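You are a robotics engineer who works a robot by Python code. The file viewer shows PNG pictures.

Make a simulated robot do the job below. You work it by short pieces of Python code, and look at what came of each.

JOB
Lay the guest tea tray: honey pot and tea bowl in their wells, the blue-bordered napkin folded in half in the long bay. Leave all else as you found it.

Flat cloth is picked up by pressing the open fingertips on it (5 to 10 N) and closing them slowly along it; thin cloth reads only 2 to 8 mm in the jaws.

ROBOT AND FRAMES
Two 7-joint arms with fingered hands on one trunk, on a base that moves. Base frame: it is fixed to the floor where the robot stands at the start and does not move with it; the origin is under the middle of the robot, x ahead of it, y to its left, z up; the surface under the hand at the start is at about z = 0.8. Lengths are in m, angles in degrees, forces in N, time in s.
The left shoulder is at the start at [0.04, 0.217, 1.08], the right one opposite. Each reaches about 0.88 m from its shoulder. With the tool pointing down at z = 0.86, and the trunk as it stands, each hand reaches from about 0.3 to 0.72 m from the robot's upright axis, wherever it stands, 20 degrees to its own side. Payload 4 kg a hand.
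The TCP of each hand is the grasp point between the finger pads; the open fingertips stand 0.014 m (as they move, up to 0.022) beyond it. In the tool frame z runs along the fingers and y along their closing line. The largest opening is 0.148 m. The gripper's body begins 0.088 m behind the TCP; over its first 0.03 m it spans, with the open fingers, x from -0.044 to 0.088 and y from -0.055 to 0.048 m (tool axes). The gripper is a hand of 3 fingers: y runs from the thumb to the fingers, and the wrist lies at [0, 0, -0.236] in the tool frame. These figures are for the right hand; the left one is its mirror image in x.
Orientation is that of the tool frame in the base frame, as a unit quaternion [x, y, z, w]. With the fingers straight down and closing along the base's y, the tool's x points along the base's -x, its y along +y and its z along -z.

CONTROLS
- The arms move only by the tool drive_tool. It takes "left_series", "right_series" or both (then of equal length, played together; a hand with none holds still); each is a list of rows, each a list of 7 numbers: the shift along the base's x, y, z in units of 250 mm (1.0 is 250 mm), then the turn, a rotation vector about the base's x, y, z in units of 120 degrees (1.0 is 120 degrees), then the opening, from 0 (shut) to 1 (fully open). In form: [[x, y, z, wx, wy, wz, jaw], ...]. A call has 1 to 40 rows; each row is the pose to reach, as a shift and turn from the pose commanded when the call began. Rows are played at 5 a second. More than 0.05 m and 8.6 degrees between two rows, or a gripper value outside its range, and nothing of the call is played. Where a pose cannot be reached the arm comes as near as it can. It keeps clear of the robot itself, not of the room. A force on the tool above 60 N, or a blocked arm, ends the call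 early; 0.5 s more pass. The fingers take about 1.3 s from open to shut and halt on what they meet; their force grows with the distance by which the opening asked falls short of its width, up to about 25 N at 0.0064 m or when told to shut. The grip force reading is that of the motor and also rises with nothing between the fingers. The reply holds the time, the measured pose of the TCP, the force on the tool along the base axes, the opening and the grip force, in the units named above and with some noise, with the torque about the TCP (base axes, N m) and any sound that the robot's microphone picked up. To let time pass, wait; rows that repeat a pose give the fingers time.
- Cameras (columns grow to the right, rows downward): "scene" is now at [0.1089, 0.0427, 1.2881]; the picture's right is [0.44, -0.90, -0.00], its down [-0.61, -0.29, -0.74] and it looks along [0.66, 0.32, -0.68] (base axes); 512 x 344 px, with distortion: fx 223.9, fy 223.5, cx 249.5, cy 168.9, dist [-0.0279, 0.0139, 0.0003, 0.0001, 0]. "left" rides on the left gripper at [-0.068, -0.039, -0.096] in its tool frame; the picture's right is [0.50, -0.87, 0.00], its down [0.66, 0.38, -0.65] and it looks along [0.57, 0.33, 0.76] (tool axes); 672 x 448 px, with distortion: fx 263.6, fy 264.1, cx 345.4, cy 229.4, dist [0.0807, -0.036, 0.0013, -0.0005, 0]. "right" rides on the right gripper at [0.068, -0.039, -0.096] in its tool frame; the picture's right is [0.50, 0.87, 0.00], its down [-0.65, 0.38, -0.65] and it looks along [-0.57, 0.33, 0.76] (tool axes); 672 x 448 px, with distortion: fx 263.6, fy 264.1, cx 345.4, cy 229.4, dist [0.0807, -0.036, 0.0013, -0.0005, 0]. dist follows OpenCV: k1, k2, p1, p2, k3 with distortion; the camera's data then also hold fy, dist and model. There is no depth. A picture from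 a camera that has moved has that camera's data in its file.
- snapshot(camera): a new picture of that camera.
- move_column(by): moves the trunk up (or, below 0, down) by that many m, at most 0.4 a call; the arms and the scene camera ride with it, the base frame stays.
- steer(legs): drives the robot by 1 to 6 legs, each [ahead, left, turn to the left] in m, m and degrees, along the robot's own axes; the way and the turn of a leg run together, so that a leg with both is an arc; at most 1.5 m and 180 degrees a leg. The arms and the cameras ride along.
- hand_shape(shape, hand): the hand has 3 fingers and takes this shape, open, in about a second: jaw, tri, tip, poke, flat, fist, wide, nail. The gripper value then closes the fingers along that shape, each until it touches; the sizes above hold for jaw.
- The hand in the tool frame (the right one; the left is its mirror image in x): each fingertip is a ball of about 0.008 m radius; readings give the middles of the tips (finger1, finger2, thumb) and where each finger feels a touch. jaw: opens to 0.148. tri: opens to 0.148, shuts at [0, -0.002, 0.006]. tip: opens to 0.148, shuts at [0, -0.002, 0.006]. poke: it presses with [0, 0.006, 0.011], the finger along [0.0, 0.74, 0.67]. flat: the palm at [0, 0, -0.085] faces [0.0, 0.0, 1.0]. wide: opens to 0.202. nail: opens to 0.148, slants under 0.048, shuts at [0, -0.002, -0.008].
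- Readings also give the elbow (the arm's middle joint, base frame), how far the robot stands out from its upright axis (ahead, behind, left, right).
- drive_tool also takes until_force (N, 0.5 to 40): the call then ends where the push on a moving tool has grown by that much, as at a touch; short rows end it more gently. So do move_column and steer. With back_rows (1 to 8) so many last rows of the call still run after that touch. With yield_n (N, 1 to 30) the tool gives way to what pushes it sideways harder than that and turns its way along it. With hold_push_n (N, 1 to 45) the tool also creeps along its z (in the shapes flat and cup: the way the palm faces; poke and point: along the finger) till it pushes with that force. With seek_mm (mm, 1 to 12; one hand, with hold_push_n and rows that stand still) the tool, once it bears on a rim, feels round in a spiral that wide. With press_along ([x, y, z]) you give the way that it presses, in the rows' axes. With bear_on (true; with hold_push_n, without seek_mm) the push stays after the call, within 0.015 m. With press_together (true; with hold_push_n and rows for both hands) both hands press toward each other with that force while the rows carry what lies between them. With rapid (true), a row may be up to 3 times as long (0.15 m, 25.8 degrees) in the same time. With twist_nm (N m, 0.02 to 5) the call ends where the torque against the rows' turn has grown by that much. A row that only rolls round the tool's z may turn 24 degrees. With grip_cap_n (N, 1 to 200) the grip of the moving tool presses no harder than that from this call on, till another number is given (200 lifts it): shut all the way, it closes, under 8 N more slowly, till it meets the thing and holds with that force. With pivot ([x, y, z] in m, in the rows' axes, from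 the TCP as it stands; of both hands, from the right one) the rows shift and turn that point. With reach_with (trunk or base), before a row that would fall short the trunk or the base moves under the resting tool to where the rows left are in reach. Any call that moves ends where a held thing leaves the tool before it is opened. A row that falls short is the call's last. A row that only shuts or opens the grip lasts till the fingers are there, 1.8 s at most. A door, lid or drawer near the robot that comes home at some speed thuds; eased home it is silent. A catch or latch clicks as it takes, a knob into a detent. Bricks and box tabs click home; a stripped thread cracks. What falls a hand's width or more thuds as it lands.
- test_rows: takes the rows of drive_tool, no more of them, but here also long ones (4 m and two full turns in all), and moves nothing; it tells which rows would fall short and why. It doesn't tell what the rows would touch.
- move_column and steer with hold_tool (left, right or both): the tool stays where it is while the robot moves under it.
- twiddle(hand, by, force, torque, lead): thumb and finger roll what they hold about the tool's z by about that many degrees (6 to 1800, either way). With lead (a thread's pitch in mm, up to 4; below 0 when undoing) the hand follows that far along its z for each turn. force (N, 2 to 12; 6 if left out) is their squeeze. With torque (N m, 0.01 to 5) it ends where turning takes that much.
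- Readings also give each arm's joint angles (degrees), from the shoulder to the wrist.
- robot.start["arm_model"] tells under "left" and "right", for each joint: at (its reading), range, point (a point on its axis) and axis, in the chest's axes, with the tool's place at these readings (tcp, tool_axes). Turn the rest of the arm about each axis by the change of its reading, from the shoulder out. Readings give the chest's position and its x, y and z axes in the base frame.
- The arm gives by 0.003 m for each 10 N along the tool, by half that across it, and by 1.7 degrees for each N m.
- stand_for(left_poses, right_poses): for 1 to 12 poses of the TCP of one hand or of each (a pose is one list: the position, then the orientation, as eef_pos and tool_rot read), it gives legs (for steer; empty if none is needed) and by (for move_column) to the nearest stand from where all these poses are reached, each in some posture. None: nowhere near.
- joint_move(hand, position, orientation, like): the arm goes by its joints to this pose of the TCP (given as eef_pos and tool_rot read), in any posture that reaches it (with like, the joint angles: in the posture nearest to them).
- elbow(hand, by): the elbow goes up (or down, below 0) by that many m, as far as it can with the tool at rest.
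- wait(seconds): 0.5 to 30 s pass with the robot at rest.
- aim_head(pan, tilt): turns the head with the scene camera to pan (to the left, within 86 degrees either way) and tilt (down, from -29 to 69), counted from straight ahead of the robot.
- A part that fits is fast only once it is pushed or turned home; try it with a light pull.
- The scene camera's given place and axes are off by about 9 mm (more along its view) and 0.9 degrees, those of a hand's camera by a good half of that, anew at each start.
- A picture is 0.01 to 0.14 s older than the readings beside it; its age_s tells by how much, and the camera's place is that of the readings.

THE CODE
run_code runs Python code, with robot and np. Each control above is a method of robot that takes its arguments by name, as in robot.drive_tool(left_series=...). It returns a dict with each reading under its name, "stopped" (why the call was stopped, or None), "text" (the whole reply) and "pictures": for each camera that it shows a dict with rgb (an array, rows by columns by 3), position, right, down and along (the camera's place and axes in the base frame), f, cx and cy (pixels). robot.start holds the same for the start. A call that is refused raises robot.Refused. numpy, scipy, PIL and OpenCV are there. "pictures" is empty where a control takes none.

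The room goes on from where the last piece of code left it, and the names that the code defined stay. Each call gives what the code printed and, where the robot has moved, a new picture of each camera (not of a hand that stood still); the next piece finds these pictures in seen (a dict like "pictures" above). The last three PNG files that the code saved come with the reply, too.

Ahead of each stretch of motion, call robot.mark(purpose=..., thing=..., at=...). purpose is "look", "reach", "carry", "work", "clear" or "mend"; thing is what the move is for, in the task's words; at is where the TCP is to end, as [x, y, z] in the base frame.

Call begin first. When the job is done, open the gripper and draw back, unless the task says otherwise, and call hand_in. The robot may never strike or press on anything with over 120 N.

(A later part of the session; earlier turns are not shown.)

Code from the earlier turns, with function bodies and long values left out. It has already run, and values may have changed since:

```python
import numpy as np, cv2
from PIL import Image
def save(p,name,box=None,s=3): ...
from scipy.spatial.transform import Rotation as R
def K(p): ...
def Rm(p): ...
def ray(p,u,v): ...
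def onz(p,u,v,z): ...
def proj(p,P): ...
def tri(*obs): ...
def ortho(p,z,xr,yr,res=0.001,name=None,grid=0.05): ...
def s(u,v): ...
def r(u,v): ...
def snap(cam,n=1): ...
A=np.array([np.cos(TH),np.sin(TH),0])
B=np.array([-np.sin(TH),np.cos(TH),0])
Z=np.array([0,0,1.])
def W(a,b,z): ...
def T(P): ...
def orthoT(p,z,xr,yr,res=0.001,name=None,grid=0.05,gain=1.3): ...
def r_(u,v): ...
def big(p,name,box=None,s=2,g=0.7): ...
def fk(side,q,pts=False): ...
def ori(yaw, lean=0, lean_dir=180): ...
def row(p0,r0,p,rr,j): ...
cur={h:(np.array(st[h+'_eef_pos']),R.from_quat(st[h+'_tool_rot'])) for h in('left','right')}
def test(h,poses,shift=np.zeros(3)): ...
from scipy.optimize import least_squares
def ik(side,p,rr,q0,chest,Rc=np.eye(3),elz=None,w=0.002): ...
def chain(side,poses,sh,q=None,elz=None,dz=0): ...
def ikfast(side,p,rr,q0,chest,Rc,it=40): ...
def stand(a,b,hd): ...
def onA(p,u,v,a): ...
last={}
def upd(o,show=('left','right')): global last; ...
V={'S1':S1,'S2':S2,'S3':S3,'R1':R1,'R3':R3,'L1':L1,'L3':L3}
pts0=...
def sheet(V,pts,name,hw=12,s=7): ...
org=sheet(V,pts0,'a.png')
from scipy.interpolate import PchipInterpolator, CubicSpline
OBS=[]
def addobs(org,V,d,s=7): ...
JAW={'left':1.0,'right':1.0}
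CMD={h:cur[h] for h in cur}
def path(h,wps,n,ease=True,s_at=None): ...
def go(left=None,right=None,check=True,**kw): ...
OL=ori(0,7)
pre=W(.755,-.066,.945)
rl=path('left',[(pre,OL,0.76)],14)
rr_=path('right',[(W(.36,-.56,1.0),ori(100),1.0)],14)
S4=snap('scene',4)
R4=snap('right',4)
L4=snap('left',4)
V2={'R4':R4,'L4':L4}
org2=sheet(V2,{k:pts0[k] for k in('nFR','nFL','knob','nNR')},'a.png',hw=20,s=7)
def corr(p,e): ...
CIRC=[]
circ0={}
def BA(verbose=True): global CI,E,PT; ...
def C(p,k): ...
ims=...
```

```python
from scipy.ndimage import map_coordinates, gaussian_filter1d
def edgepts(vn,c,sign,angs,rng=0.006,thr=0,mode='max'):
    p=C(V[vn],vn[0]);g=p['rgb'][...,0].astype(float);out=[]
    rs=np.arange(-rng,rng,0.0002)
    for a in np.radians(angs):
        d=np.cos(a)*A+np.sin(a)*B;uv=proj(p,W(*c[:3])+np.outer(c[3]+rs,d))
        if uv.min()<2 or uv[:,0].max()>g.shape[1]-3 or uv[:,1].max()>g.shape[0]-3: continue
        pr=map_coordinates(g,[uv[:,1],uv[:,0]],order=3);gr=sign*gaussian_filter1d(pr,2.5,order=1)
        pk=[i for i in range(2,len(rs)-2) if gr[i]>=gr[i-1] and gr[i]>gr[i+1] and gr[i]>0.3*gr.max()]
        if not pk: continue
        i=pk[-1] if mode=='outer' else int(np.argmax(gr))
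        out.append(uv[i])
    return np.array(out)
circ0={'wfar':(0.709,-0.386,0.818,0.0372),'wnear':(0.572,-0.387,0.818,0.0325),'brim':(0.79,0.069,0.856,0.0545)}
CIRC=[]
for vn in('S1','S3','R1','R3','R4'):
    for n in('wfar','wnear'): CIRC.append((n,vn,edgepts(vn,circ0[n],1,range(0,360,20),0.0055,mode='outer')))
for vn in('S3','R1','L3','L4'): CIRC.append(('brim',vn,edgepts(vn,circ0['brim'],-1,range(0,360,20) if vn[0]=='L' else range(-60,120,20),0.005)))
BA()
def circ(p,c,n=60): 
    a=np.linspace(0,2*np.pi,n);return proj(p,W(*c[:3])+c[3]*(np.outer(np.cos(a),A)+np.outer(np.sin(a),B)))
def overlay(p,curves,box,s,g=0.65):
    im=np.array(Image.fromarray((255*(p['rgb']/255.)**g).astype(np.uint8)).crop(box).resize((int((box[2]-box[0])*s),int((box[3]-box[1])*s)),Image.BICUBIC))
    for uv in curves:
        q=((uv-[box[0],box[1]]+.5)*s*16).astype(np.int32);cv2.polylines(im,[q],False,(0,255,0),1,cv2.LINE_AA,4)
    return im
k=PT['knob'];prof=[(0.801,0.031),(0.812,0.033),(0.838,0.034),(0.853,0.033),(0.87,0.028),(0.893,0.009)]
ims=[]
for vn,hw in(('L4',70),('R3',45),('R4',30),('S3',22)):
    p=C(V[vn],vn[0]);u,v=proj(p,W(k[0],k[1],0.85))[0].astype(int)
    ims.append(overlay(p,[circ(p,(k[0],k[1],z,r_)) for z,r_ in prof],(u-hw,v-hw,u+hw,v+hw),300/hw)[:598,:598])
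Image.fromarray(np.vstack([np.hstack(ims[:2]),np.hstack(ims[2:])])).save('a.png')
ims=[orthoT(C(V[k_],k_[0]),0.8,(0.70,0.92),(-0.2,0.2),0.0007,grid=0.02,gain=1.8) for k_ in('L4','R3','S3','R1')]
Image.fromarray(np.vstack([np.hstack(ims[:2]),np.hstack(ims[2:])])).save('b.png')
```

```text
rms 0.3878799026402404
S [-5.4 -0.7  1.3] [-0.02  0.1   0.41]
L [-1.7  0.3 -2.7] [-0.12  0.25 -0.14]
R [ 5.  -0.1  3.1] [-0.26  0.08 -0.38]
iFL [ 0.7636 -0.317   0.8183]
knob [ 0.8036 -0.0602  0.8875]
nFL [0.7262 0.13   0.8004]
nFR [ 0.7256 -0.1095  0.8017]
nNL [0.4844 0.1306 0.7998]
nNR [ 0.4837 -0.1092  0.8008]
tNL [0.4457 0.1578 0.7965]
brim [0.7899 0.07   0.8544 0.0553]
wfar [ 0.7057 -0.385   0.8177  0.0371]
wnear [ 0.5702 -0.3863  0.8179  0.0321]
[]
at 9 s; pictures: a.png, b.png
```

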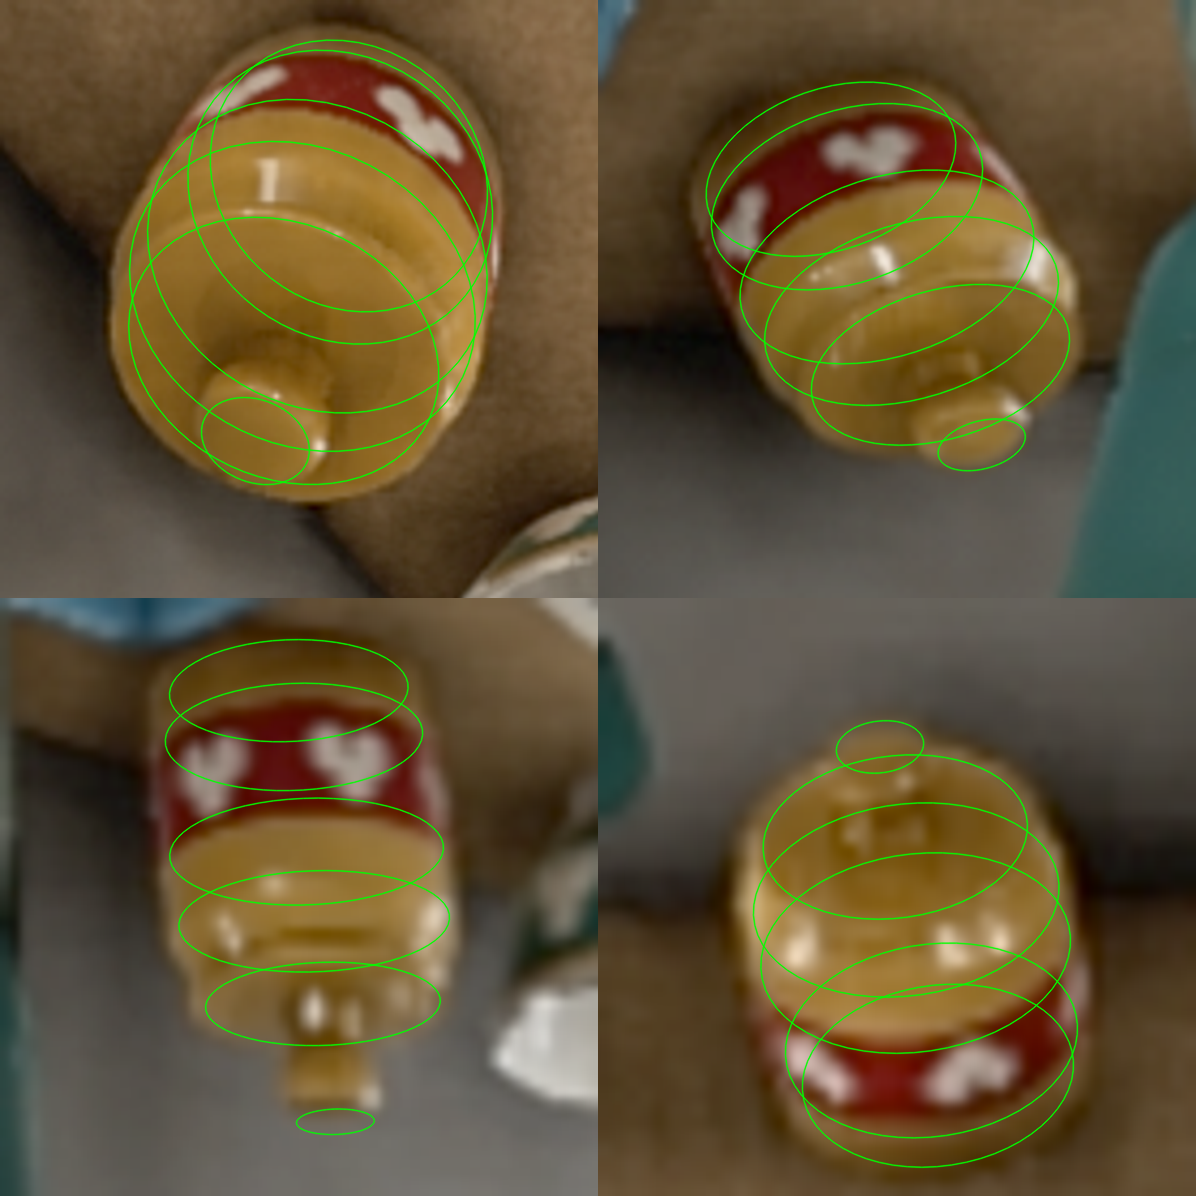

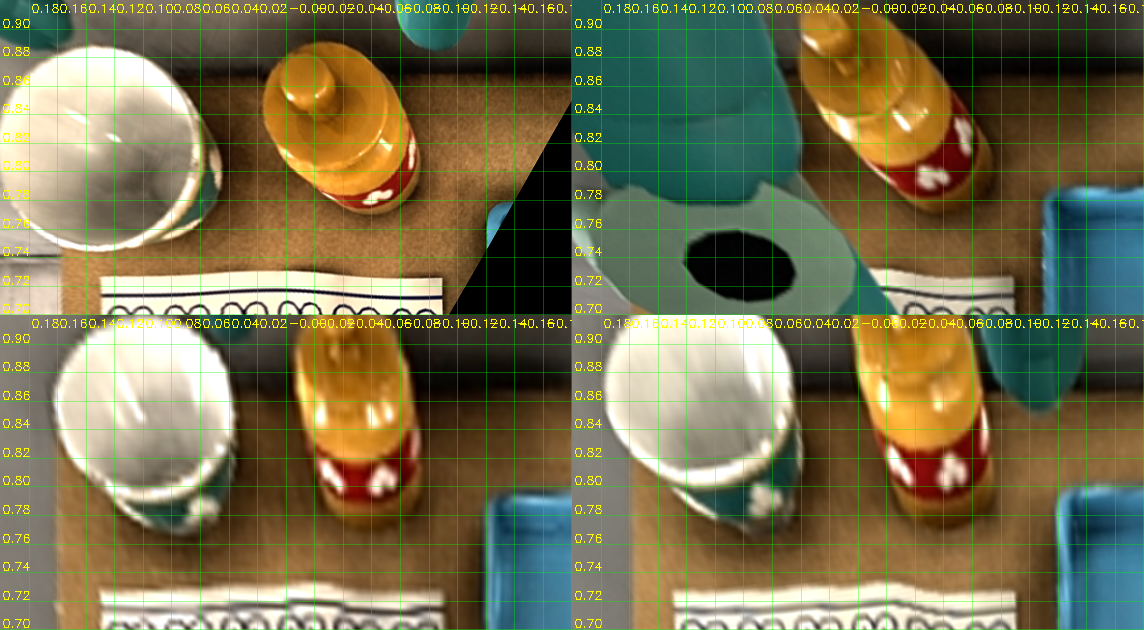

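```python
def toolray(h,p,u,v,pose):
    o_,d=ray(p,u,v);Mx=pose[1].as_matrix();return Mx.T@(o_-pose[0]),Mx.T@d
def fingerpt(h,p,u,v,pose,az,off):
    o_,d=toolray(h,p,u,v,pose);e=np.array([np.cos(np.radians(az)),np.sin(np.radians(az)),0]);n=np.cross(Z,e);n*=np.sign(n@o_)
    t=(off-n@o_)/(n@d);X=o_+t*d;return round(X@e,4),round(X[2],4)
p=C(L4,'L')
for n,u,v,az in[('thumb knuckle',607,221,-90),('thumb distal',514,162,-90),('f knuckle',116,221,150),('f distal',176,153,150)]:
    print(n,[fingerpt('left',p,u,v,cur['left'],az,off) for off in(0.008,0.011)])
print(last['left_fingertips'])
q=np.array(last['left_joint angles']);ch=np.array(last['chest position']);Rc=np.array(last['chest axes']).T
POT=np.array([0.8032,-0.0600])
q2,e=ik('left',W(*POT,.846),OL,q,ch,Rc);t_,Ro,P_,AX=fk('left',q2,True);print(q2,T(P_@Rc.T+ch),T(AX@Rc.T))
big(S4,'a.png',(100,0,300,180),6)
```

```text
thumb knuckle [(np.float64(0.0667), np.float64(-0.0524)), (np.float64(0.0652), np.float64(-0.0547))]
thumb distal [(np.float64(0.0626), np.float64(-0.0206)), (np.float64(0.0613), np.float64(-0.0245))]
f knuckle [(np.float64(0.0658), np.float64(-0.0511)), (np.float64(0.0645), np.float64(-0.0536))]
f distal [(np.float64(0.068), np.float64(-0.0189)), (np.float64(0.0666), np.float64(-0.023))]
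[[-0.0544, 0.032, 0.0056], [0.0549, 0.0315, 0.0063], [-0.0001, -0.064, 0.0056]]
[  90.0677   51.4934  -90.4672   91.6757 -129.0462  104.5208 -148.8668] [[ 0.2599 -0.0326  1.0814]
 [ 0.288   0.0317  1.0815]
 [ 0.3848  0.0829  1.0818]
 [ 0.6249  0.1759  1.0821]
 [ 0.691   0.1094  1.0814]
 [ 0.7745 -0.06    1.0798]
 [ 0.7812 -0.0601  1.0253]] [[-0.4005 -0.9163 -0.0018]
 [-0.002  -0.0011  1.    ]
 [-0.8839 -0.4676 -0.0023]
 [-0.0018  0.0084 -1.    ]
 [-0.4417  0.8971  0.0083]
 [ 0.3835  0.7412  0.551 ]
 [-0.1219 -0.      0.9926]]
at 9 s; pictures: a.png
```

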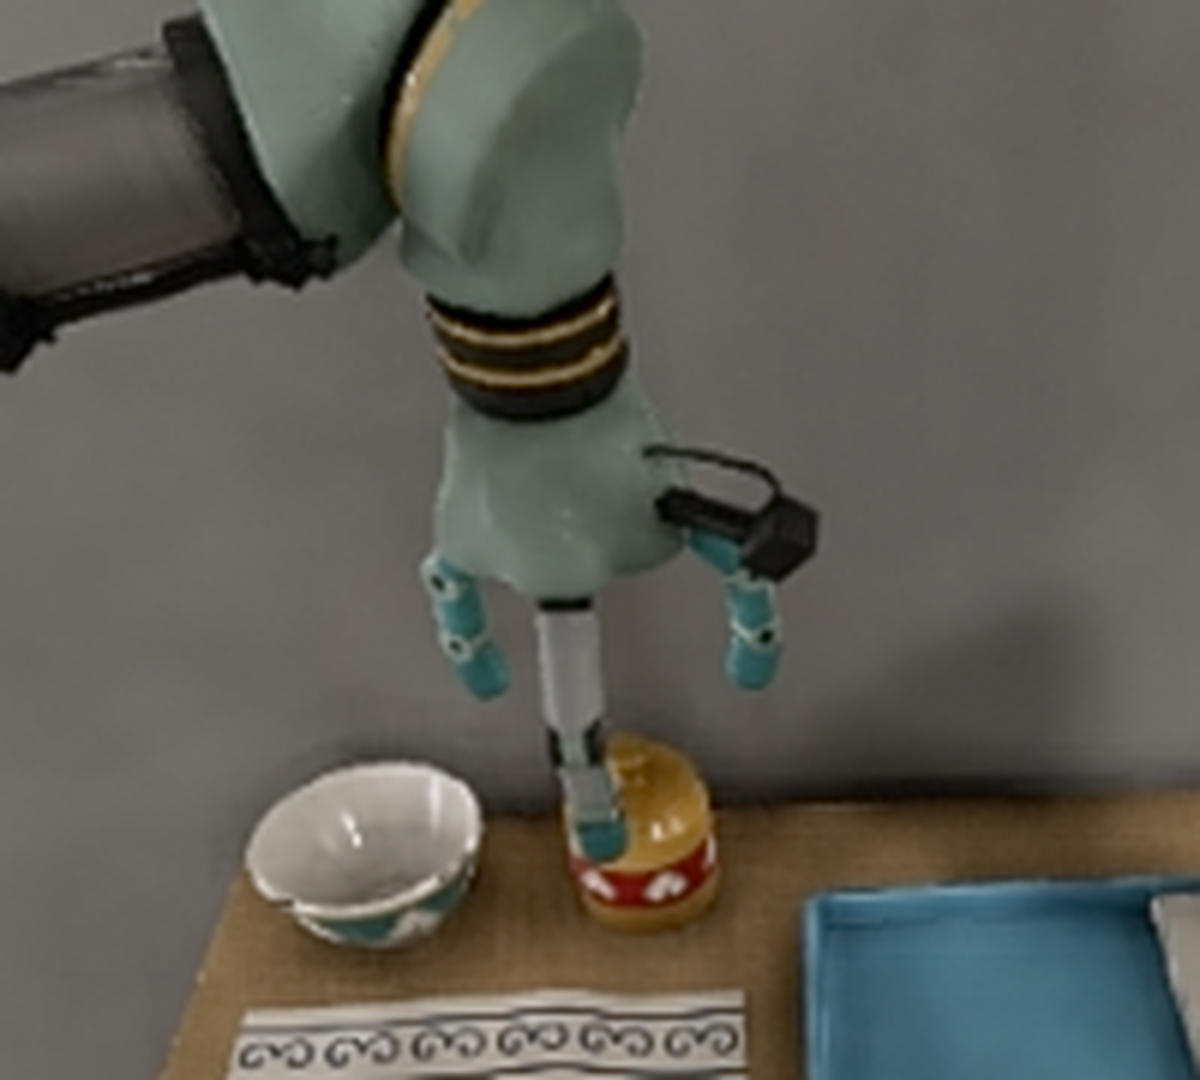

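```python
g=W(*POT,.846)
rl=path('left',[(W(POT[0]-.006,POT[1]-.001,.905),OL,0.68),(g,OL,0.66)],9)
robot.mark(purpose='reach',thing='honey pot',at=list(g))
o=go(rl)
L5=snap('left',3);R5=snap('right',3);S5=snap('scene',3)
p=C(L5,'L');prof=[(0.80,0.034),(0.814,0.035),(0.841,0.035),(0.870,0.031),(0.891,0.0095)]
Image.fromarray(overlay(p,[circ(p,(*POT,z,r_)) for z,r_ in prof],(170,100,520,448),3)).save('a.png')
```

```text
t 11.2 stopped: None base [0.2132, -0.0698, 0.2] chest [0.2159, -0.0699, 1.0804]
left T [ 0.8048 -0.0598  0.8453] yaw 0.0 z [ 0.121 -0.002 -0.993] F [-0.6, 0.3, -0.7] tq [-0.04, 0.0, -0.05] w 0.098 gf 0.0 q [89.6, 51.8, -89.1, 92.5, -130.1, 105.8, -149.1] elb [0.623 0.181 1.08 ]
   left joints allow a turn about the tool's z of : [30.0, -340.0]
  err mm [ 1.6  0.2 -0.7] deg 0.15
at 11 s; pictures: scene, left, a.png
```

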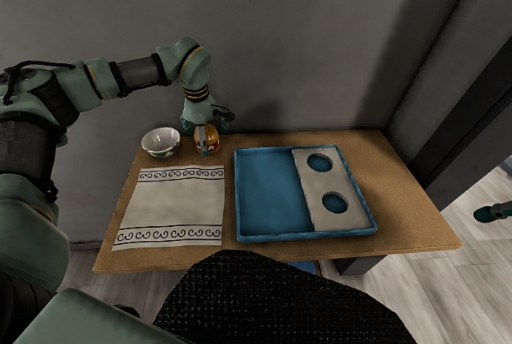

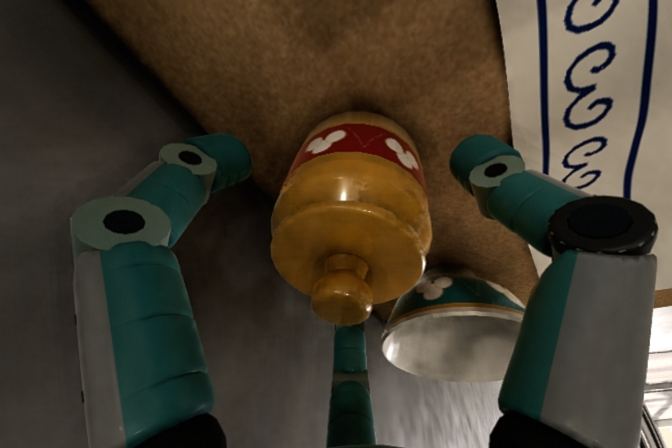

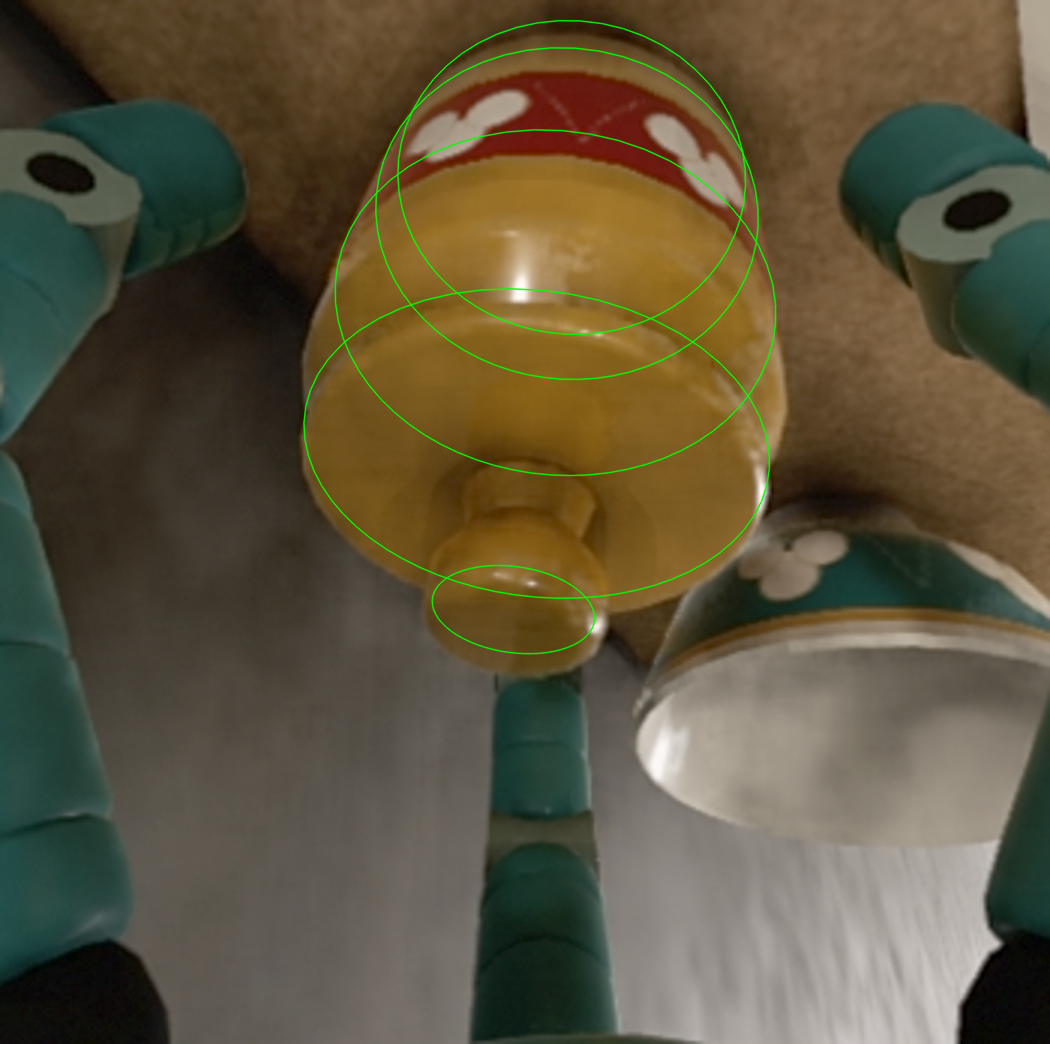

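```python
def hold(j,n=1): return [[0,0,0,0,0,0,float(j)] for _ in range(n)]
o=go([[0,0,0,0,0,0,j] for j in(0.58,0.52,0.46,0.40,0.36,0.36)],grip_cap_n=15)
print(o['text'])
L6=snap('left',3)
```

```text
t 13.2 stopped: None base [0.2132, -0.0698, 0.2] chest [0.2159, -0.07, 1.0804]
left T [ 0.8047 -0.0599  0.8454] yaw 0.0 z [ 0.121 -0.002 -0.993] F [0.5, -0.4, -0.3] tq [0.02, 0.02, -0.01] w 0.0663 gf 14.7 q [89.6, 51.8, -89.1, 92.5, -130.0, 105.8, -149.1] elb [0.623 0.181 1.08 ]
   left_mean force : [0.08, 0.08, 0.13]
   left_touch : [[-0.0302, 0.0171, 0.0052], [0.0291, 0.0159, 0.0048], [0.0002, -0.0374, 0.0056]]
   right_mean force : [0.02, 0.17, 0.06]
   left joints allow a turn about the tool's z of : [30.0, -340.0]
  err mm [ 1.5  0.1 -0.6] deg 0.15
time_s: 13.2
left_eef_pos: [0.7609, 0.2686, 0.8454]
left_tool_rot: [0.546, 0.836, 0.05, 0.034]
left_ft_force: [0.5, -0.4, -0.3]
left_mean force: [0.08, 0.08, 0.13]
left_wrist_torque: [0.02, 0.02, -0.01]
left_width: 0.0663
left_finger_force: 14.7
left_shape: jaw
left_fingertips: [[-0.0338, 0.0203, 0.0054], [0.0327, 0.0191, 0.0048], [0.0002, -0.0416, 0.0045]]
left_touch: [[-0.0302, 0.0171, 0.0052], [0.0291, 0.0159, 0.0048], [0.0002, -0.0374, 0.0056]]
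left_joint angles: [89.6, 51.8, -89.1, 92.5, -130.0, 105.8, -149.1]
left_elbow: [0.498, 0.4165, 1.0803]
right_eef_pos: [0.5524, -0.3698, 1.0004]
right_tool_rot: [-0.289, 0.957, 0.0, 0.001]
right_ft_force: [-0.7, 0.1, -0.1]
right_mean force: [0.02, 0.17, 0.06]
right_wrist_torque: [0.0, 0.0, 0.0]
right_width: 0.148
right_finger_force: 0.1
right_shape: jaw
right_fingertips: [[0.0711, 0.0403, 0.0063], [-0.0712, 0.0408, 0.0062], [-0.0005, -0.082, 0.0062]]
right_joint angles: [124.4, 64.7, -98.0, 127.7, -106.9, 122.9, 78.1]
right_elbow: [0.4057, -0.6032, 1.1825]
left joints allow a turn about the tool's z of: [30.0, -340.0]
trunk travel left (down, up): [-0.25, 0.256]
robot x, y, heading: [0.2132, -0.0698, 0.2]
stands out: [0.611, 0.276, 0.553, 0.602]
chest position: [0.2159, -0.07, 1.0804]
chest axes: [[1.0, 0.0016, -0.004], [-0.0016, 1.0, 0.0001], [0.004, -0.0001, 1.0]]
head pan, tilt: [19.9, 47.9]
at 13 s; pictures: scene, left
```

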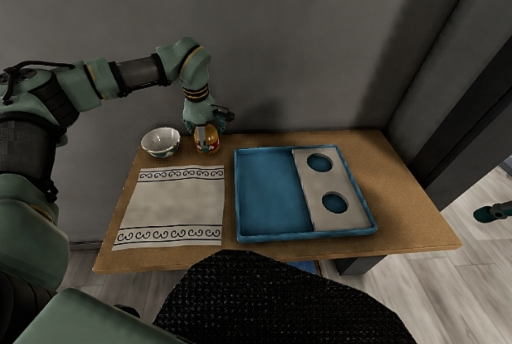

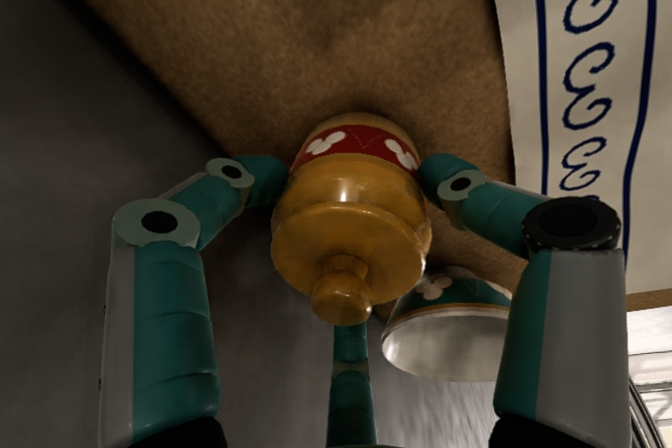

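```python
def circ3(pts):
    P=np.array(pts)[:,:2];Am=np.c_[2*P,np.ones(3)];s_=np.linalg.solve(Am,(P**2).sum(1));return s_[:2],np.sqrt(s_[2]+s_[:2]@s_[:2])
c_,r__=circ3(o['left_touch']);off=T(cur['left'][1].apply([c_[0],c_[1],0.005]));print(c_,r__,off)
CMD['left']=cur['left'];grip_pose=cur['left']
tw=np.array(CI['wfar'][:2])-off[:2]
hov=W(*tw,.874)
rl=path('left',[(W(.797,-.064,.885),None,None),(W(.75,-.19,.905),None,None),(W(tw[0]+.004,tw[1]+.02,.897),None,None),(hov,None,None)],20)
robot.mark(purpose='carry',thing='honey pot',at=list(W(*tw,.851)))
o=go(rl)
L7=snap('left',3);R7=snap('right',4);S7=snap('scene',4)
big(L7,'a.png',(170,30,520,380),3);big(R7,'b.png',(240,250,380,380),7)
```

```text
[-0.0009 -0.0023] 0.03511615376000743 [-0.0017 -0.0009 -0.0052]
t 17.8 stopped: None base [0.2132, -0.0698, 0.2] chest [0.2154, -0.0715, 1.0749]
left T [ 0.7071 -0.3857  0.8761] yaw 0.0 z [ 0.121  0.001 -0.993] F [0.4, -0.7, -1.8] tq [0.0, -0.03, 0.0] w 0.0662 gf 14.9 q [93.4, 5.9, -88.9, 68.7, -131.2, 112.3, -130.5] elb [ 0.625 -0.107  1.098]
   left_touch : [[-0.0291, 0.015, 0.0054], [0.0296, 0.0149, 0.0044], [0.0004, -0.0392, 0.0052]]
   left joints allow a turn about the tool's z of : [40.0, -320.0]
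  err mm [-0.3 -1.7  2.1] deg 0.16
at 18 s; pictures: scene, left, a.png, b.png
```

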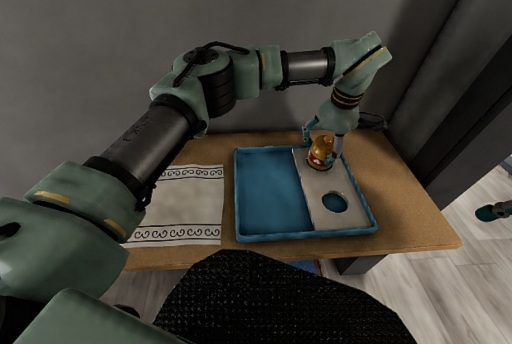

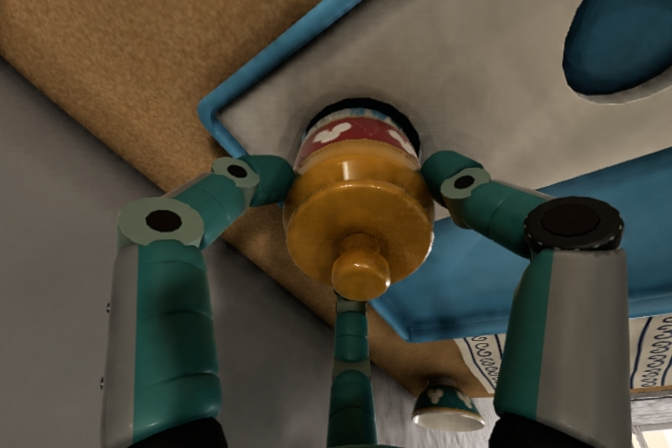

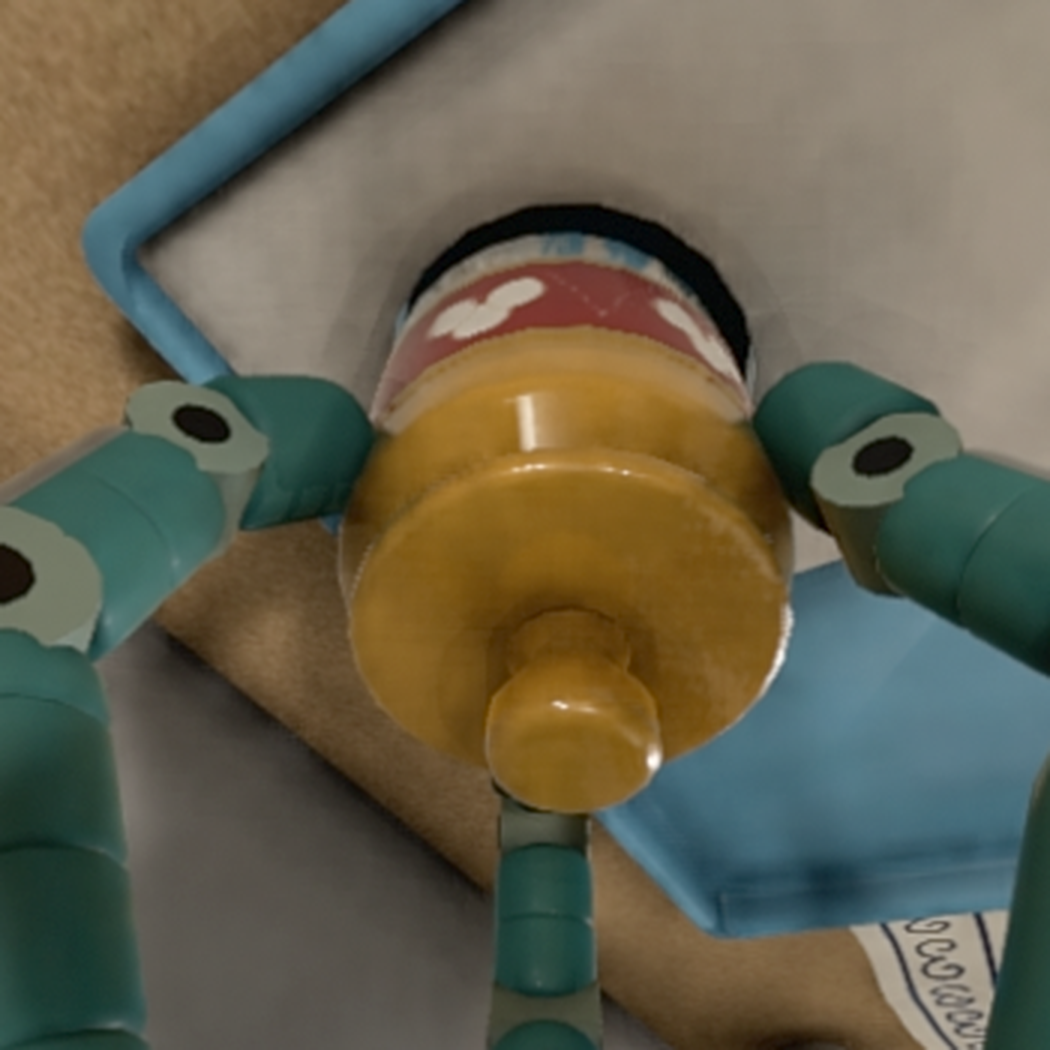

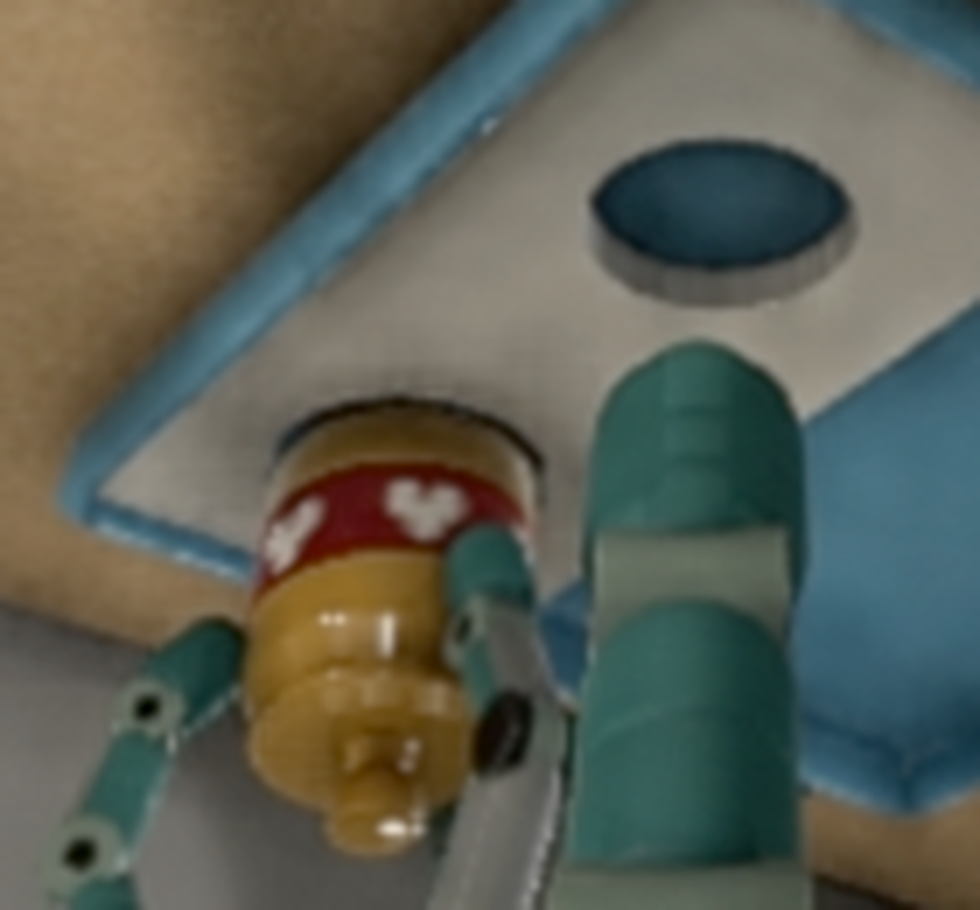

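```python
def px(pts,org_,s): return np.array(org_)+(np.array(pts,float)+.5)/s-.5
def cdist(p,c,n,rad,uv):
    n=n/np.linalg.norm(n);e1=np.cross(n,B);e1/=np.linalg.norm(e1);e2=np.cross(n,e1);a=np.linspace(0,2*np.pi,721)
    q=proj(p,c+rad*(np.outer(np.cos(a),e1)+np.outer(np.sin(a),e2)));out=[]
    for w in uv:
        i=np.argmin(((q[:-1]-w)**2).sum(1));t=q[i+1]-q[i];t/=np.linalg.norm(t);d=w-q[i];out.append(t[0]*d[1]-t[1]*d[0])
    return out
D5=dict(top=px([(395,197),(450,168),(540,155),(620,168),(690,197),(740,232)],(170,100),3),bot=px([(415,115),(470,83),(560,71),(650,92),(720,145)],(170,100),3),
  lid=px([(303,450),(330,520),(400,572),(680,590),(745,540),(768,480),(520,318),(590,328)],(170,100),3),knob=px([(517,592)],(170,100),3))
D7=dict(top=px([(400,400),(450,362),(520,335),(585,327),(660,343),(730,385)],(170,30),3),bot=px([(420,320),(480,283),(570,261),(650,280),(720,335)],(170,30),3),
  lid=px([(350,620),(385,705),(470,762),(690,750),(760,690),(790,620),(540,462),(620,466)],(170,30),3),knob=px([(574,730)],(170,30),3))
D7r=dict(bot=px([(275,510),(330,475),(400,463),(470,478),(515,510)],(240,250),7),top=px([(265,595),(320,560),(390,549),(440,551)],(240,250),7),knob=px([(368,822)],(240,250),7))
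V['L7']=L7;V['L5']=L5
CIRC.append(('wfar','L7',px([(415,295),(460,245),(530,208),(590,204),(660,228),(720,275),(750,345)],(170,30),3)))
CIRC.append(('wnear','L7',edgepts('L7',CI['wnear'],1,range(-60,120,20),0.0055,mode='outer')))
BA()
def potres(p,D,c,n,m):
    r_=[]
    for k_,h,rad in(('bot',m[0],.035),('top',m[1],.035),('lid',m[2],m[3])):
        if k_ in D: r_+=cdist(p,c+n*h,n,rad,D[k_])
    r_+=list(proj(p,c+n*m[4])[0]-D['knob'][0]);return r_
def f(x):
    m=x[:5];c5=W(x[5],x[6],0.799);n=W(x[10],x[11],1);n/=np.linalg.norm(n);c7=W(*x[7:10])
    return np.r_[potres(C(L5,'L'),D5,c5,Z,m),potres(C(L7,'L'),D7,c7,n,m),potres(C(R7,'R'),D7r,c7,n,m),(x[5:7]-[.803,-.0607])/0.0005]
o_=least_squares(f,[.018,.043,.07,.031,.088,.803,-.0607,.706,-.386,.828,0,0],x_scale=0.003);x=o_.x
print(x,'rms',np.sqrt(np.mean(o_.fun**2)),'tilt deg',np.degrees(x[10:12]));print(o_.fun.round(1))
c_,r__=circ3(last['left_touch']);print('touch centre',T(cur['left'][0]+cur['left'][1].apply([c_[0],c_[1],0.005])),r__)
```

```text
rms 0.5391410069141452
S [-6.5 -1.7  1.9] [-0.    0.06  0.42]
L [-2.  -1.8 -3.6] [ 0.29  0.29 -0.11]
R [6.3 0.5 3.5] [-0.22  0.19 -0.38]
iFL [ 0.764  -0.3164  0.819 ]
knob [ 0.8033 -0.061   0.8883]
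nFL [0.7266 0.13   0.8009]
nFR [ 0.7256 -0.1101  0.8028]
nNL [0.4851 0.131  0.8009]
nNR [ 0.4845 -0.1085  0.8012]
tNL [0.4464 0.1581 0.7978]
brim [0.7903 0.0699 0.8547 0.0554]
wfar [ 0.7062 -0.3841  0.8184  0.0369]
wnear [ 0.5706 -0.3853  0.8187  0.0321]
[]
[ 0.0208  0.0462  0.0734  0.0305  0.0885  0.8033 -0.0605  0.709  -0.3843
  0.8191 -0.1153  0.0032] rms 0.7190786301980943 tilt deg [-6.6061  0.1851]
[ 1.7  1.  -0.6 -0.9 -1.2 -0.7 -0.2 -0.4 -0.7  0.1  1.9 -0.   0.5 -0.6
 -0.4 -0.6  0.8 -0.3 -0.4 -0.4  0.3  0.9 -0.6  0.4  0.   0.5 -0.8 -1.1
 -0.7  0.3  0.1  0.5  0.9 -0.   0.5  0.4 -1.  -0.   0.5 -0.6 -0.4 -0.
  0.2  0.2  0.3 -0.1 -0.5  0.5  1.1  1.1  1.4  0.9 -1.1  0.6  0.4]
touch centre [ 0.7036 -0.3855  0.8706] 0.03502924059610685
at 18 s; pictures: none, as the robot has not moved
```

```python
CMD['left']=cur['left'];p0,r0=cur['left']
c7=W(*x[7:10]);n7=W(x[10],x[11],1);n7/=np.linalg.norm(n7)
rv=np.cross(n7,Z);rv=rv/np.linalg.norm(rv)*np.arccos(n7@Z)
tgt=W(*CI['wfar'][:2],x[9])
rows=[]
for u,dz in[(.25,0.0005),(.55,0.001),(.85,0.0005),(1,-0.001),(1,-.004),(1,-.007),(1,-.0095),(1,-.0115),(1,-.013),(1,-.0145),(1,-.016),(1,-.0175),(1,-.019)]:
    dR=R.from_rotvec(rv*u);p=c7+(tgt-c7)*u+dz*Z+dR.apply(p0-c7);rows.append([float(v) for v in row(p0,r0,p,dR*r0,JAW['left'])])
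print(T(p))
o=go(rows,until_force=3)
print(o['text'][:300])
L8=snap('left',3);R8=snap('right',4)
big(L8,'a.png',(170,30,520,380),3);big(R8,'b.png',(240,250,380,380),7)
```

```text
[ 0.7108 -0.3858  0.8569]
t 20.7 stopped: stopped in row 12 (left hand): the force on the tool changed by as much as was asked; the commanded pose now lies on the row's line, as far along as the tool got base [0.2132, -0.0698, 0.2] chest [0.2152, -0.0714, 1.0748]
left T [ 0.7106 -0.3851  0.8613] yaw -0.2 z [ 0.006  0.006 -1.   ] F [-0.7, 0.6, -0.6] tq [-0.01, 0.01, 0.0] w 0.0665 gf 14.9 q [92.0, 4.1, -88.8, 59.4, -126.3, 112.6, -138.1] elb [ 0.624 -0.115  1.092]
   left_touch : [[-0.0282, 0.0138, 0.0044], [0.0294, 0.0137, 0.0051], [0.0, -0.0385, 0.0061]]
   left joints allow a turn about the tool's z of : [30.0, -320.0]
   stopped in row 12 (left hand) : the force on the tool changed by as much as was asked; the commanded pose now lies on the row's line, as far along as the tool got
  err mm [0. 0. 0.] deg 0.0
time_s: 20.7
left_eef_pos: [0.8055, -0.067, 0.8613]
left_tool_rot: [0.548, 0.836, 0.004, -0.001]
left_ft_force: [-0.7, 0.6, -0.6]
left_wrist_torque: [-0.01, 0.01, 0.0]
left_width: 0.0665
left_finger_force: 14.9
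left_shape: jaw
left_fingertips: [[-0.0325, 0.0172, 0.0049], [0.0329, 0.0169, 0.0052], [-
at 21 s; pictures: scene, left, a.png, b.png
```

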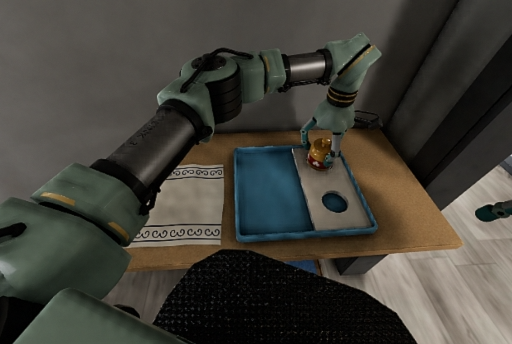

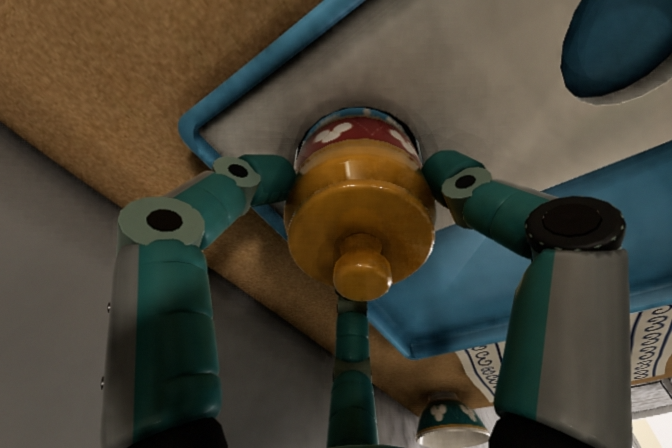

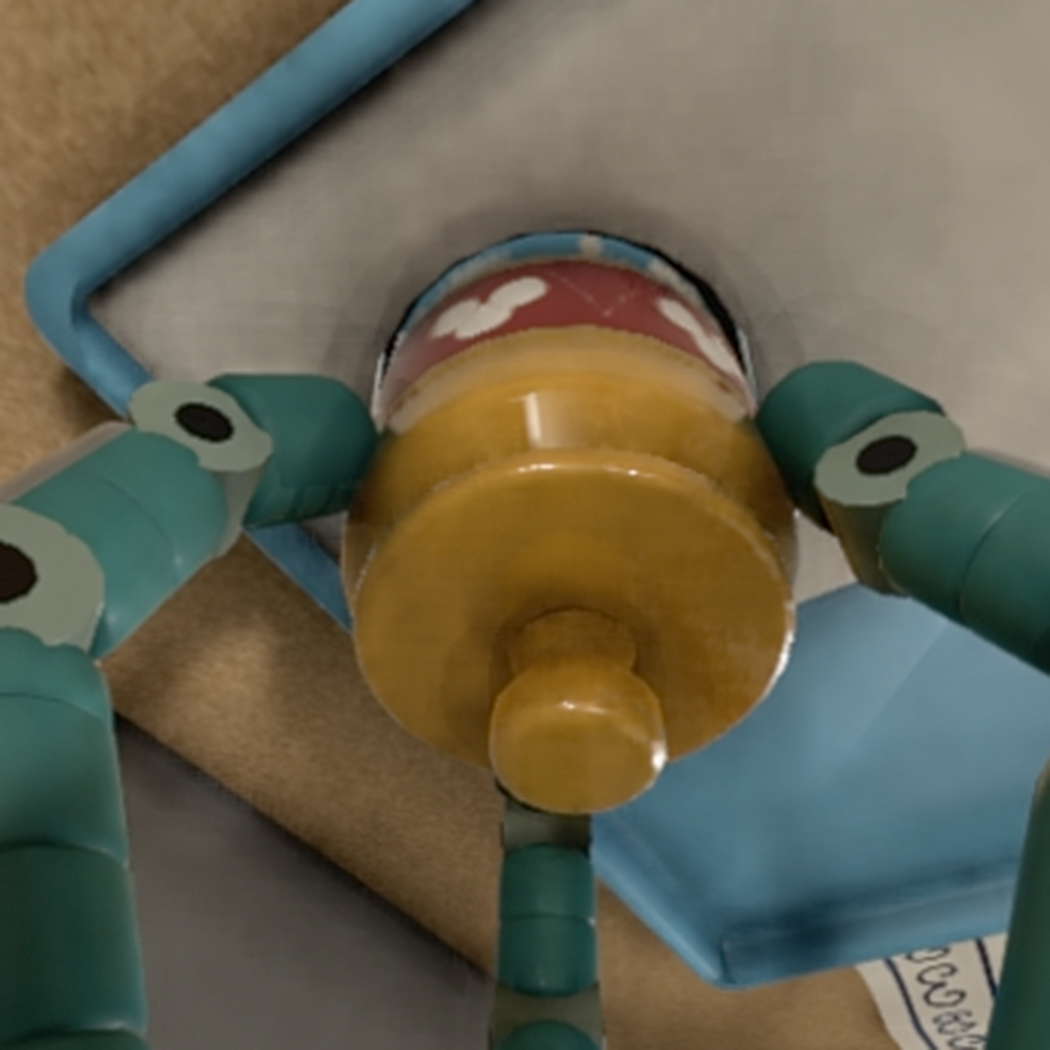

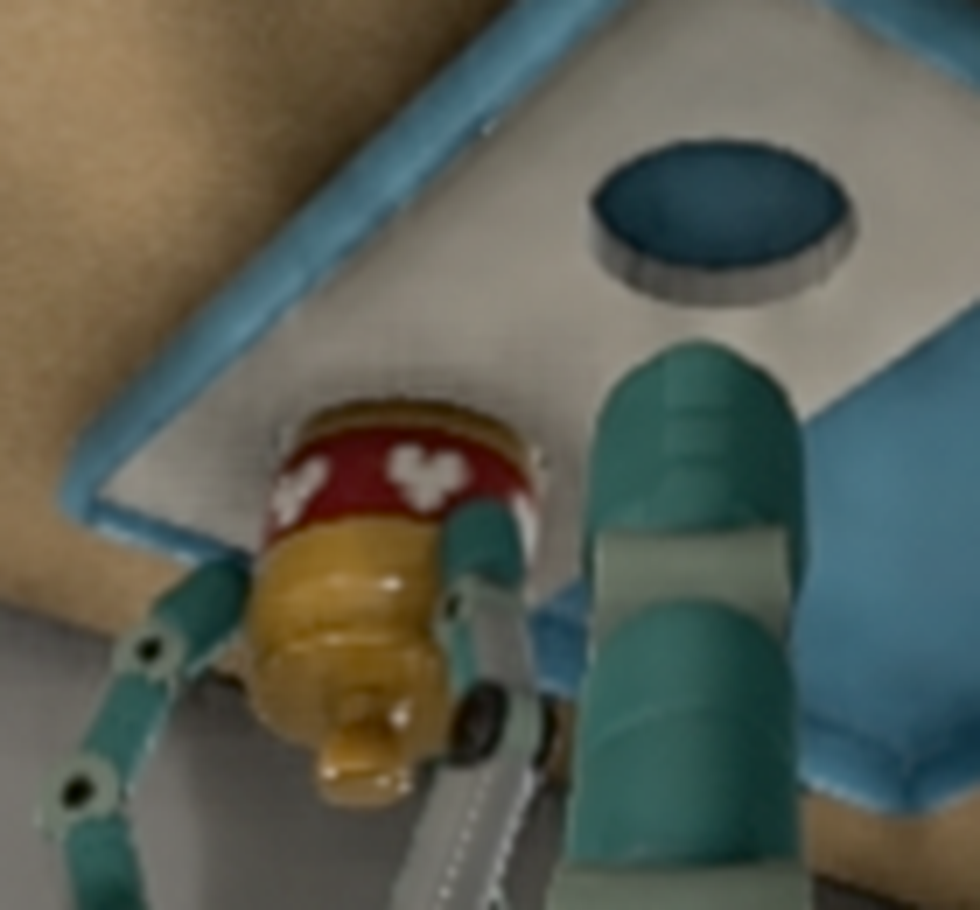

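```python
CMD['left']=cur['left'];t0=T(cur['left'][0])
robot.mark(purpose='clear',thing='honey pot',at=list(W(t0[0],t0[1],.905)))
rows=[[0,0,0,0,0,0,.48],[0,0,0,0,0,0,.56],[0,0,0,0,0,0,.64],[0,0,.004/.25,0,0,0,.68],[0,0,.016/.25,0,0,0,.70],[0,0,.032/.25,0,0,0,.72],[-.002/.25,0,.048/.25,0,0,0,.74]]
o=go(rows)
OB=ori(4,3);BW=np.array(CI['brim'][:3]);gb=W(*BW)+OB.apply([0,0,0.015])
robot.mark(purpose='reach',thing='tea bowl',at=list(gb))
gT=T(gb)
rl=path('left',[(W(.705,-.335,.925),None,0.78),(W(.725,-.07,.925),OB,0.93),(W(gT[0]-.008,gT[1]-.008,.897),OB,0.94),(W(gT[0]-.001,gT[1],.868),OB,0.94),(gb,OB,0.93)],21)
o=go(rl)
L9=snap('left',3);S9=snap('scene',3)
p=C(L9,'L');Image.fromarray(overlay(p,[circ(p,CI['brim'])],(100,50,600,448),2.4)).save('a.png')
```

```text
t 24.0 stopped: None base [0.2132, -0.0698, 0.2] chest [0.2151, -0.0716, 1.0749]
left T [ 0.7066 -0.385   0.9095] yaw -0.2 z [ 0.006  0.006 -1.   ] F [0.6, 0.2, 0.4] tq [0.0, -0.03, 0.02] w 0.1078 gf 0.1 q [97.3, 3.9, -89.4, 58.8, -123.7, 116.2, -140.2] elb [ 0.619 -0.114  1.119]
   left joints allow a turn about the tool's z of : [30.0, -330.0]
  err mm [-2.2 -0.7  0.2] deg 0.0
t 29.5 stopped: None base [0.2132, -0.0698, 0.2] chest [0.2146, -0.0692, 1.0744]
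left T [0.792  0.0716 0.8407] yaw 4.1 z [ 0.047  0.003 -0.999] F [0.1, -0.3, -0.2] tq [0.03, -0.01, -0.02] w 0.1383 gf 0.1 q [94.4, 67.2, -95.3, 93.3, -123.8, 104.9, -159.1] elb [0.575 0.266 1.084]
   left joints allow a turn about the tool's z of : [10.0, -350.0]
  err mm [0.9 1.7 1. ] deg 0.41
at 29 s; pictures: scene, left, a.png
```

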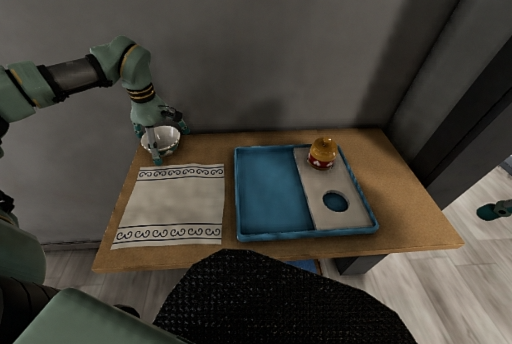

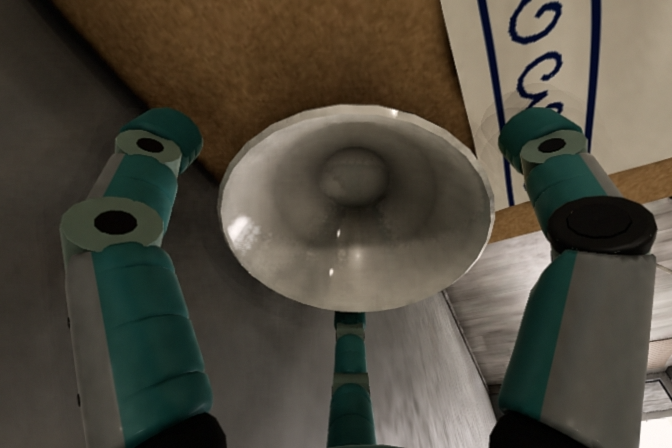

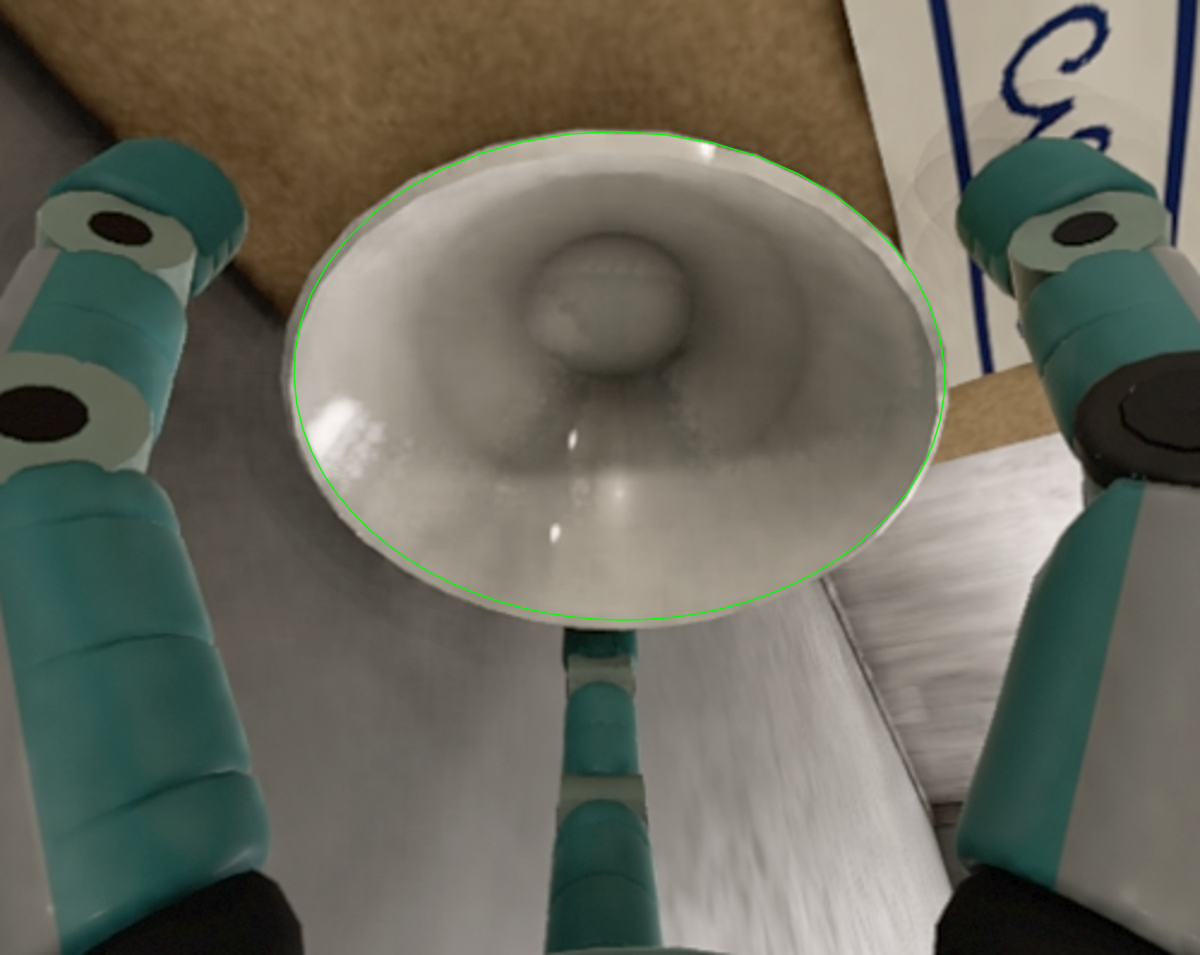

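```python
o=go([[0,0,0,0,0,0,j] for j in(0.86,0.80,0.75,0.70,0.64,0.60,0.60)],grip_cap_n=20)
print(o['left_fingertips'])
L10=snap('left',3)
```

```text
t 32.3 stopped: None base [0.2132, -0.0698, 0.2] chest [0.2147, -0.0691, 1.0744]
left T [0.7921 0.0717 0.8403] yaw 4.1 z [ 0.05   0.001 -0.999] F [0.4, 0.2, -0.3] tq [-0.01, -0.02, 0.02] w 0.0919 gf 11.7 q [94.3, 67.2, -95.3, 93.3, -123.8, 104.8, -159.1] elb [0.575 0.266 1.084]
   left_mean force : [-0.15, 0.07, 0.16]
   left_touch : [[-0.0392, 0.0236, 0.0033], [0.0376, 0.0239, 0.0042], [0.0011, -0.0514, -0.0198]]
   right_mean force : [0.05, -0.06, -0.18]
   left joints allow a turn about the tool's z of : [10.0, -350.0]
  err mm [1.  1.8 0.6] deg 0.19
[[-0.0441, 0.0268, 0.0056], [0.0443, 0.0258, 0.006], [0.0004, -0.0572, 0.0062]]
at 32 s; pictures: scene, left
```

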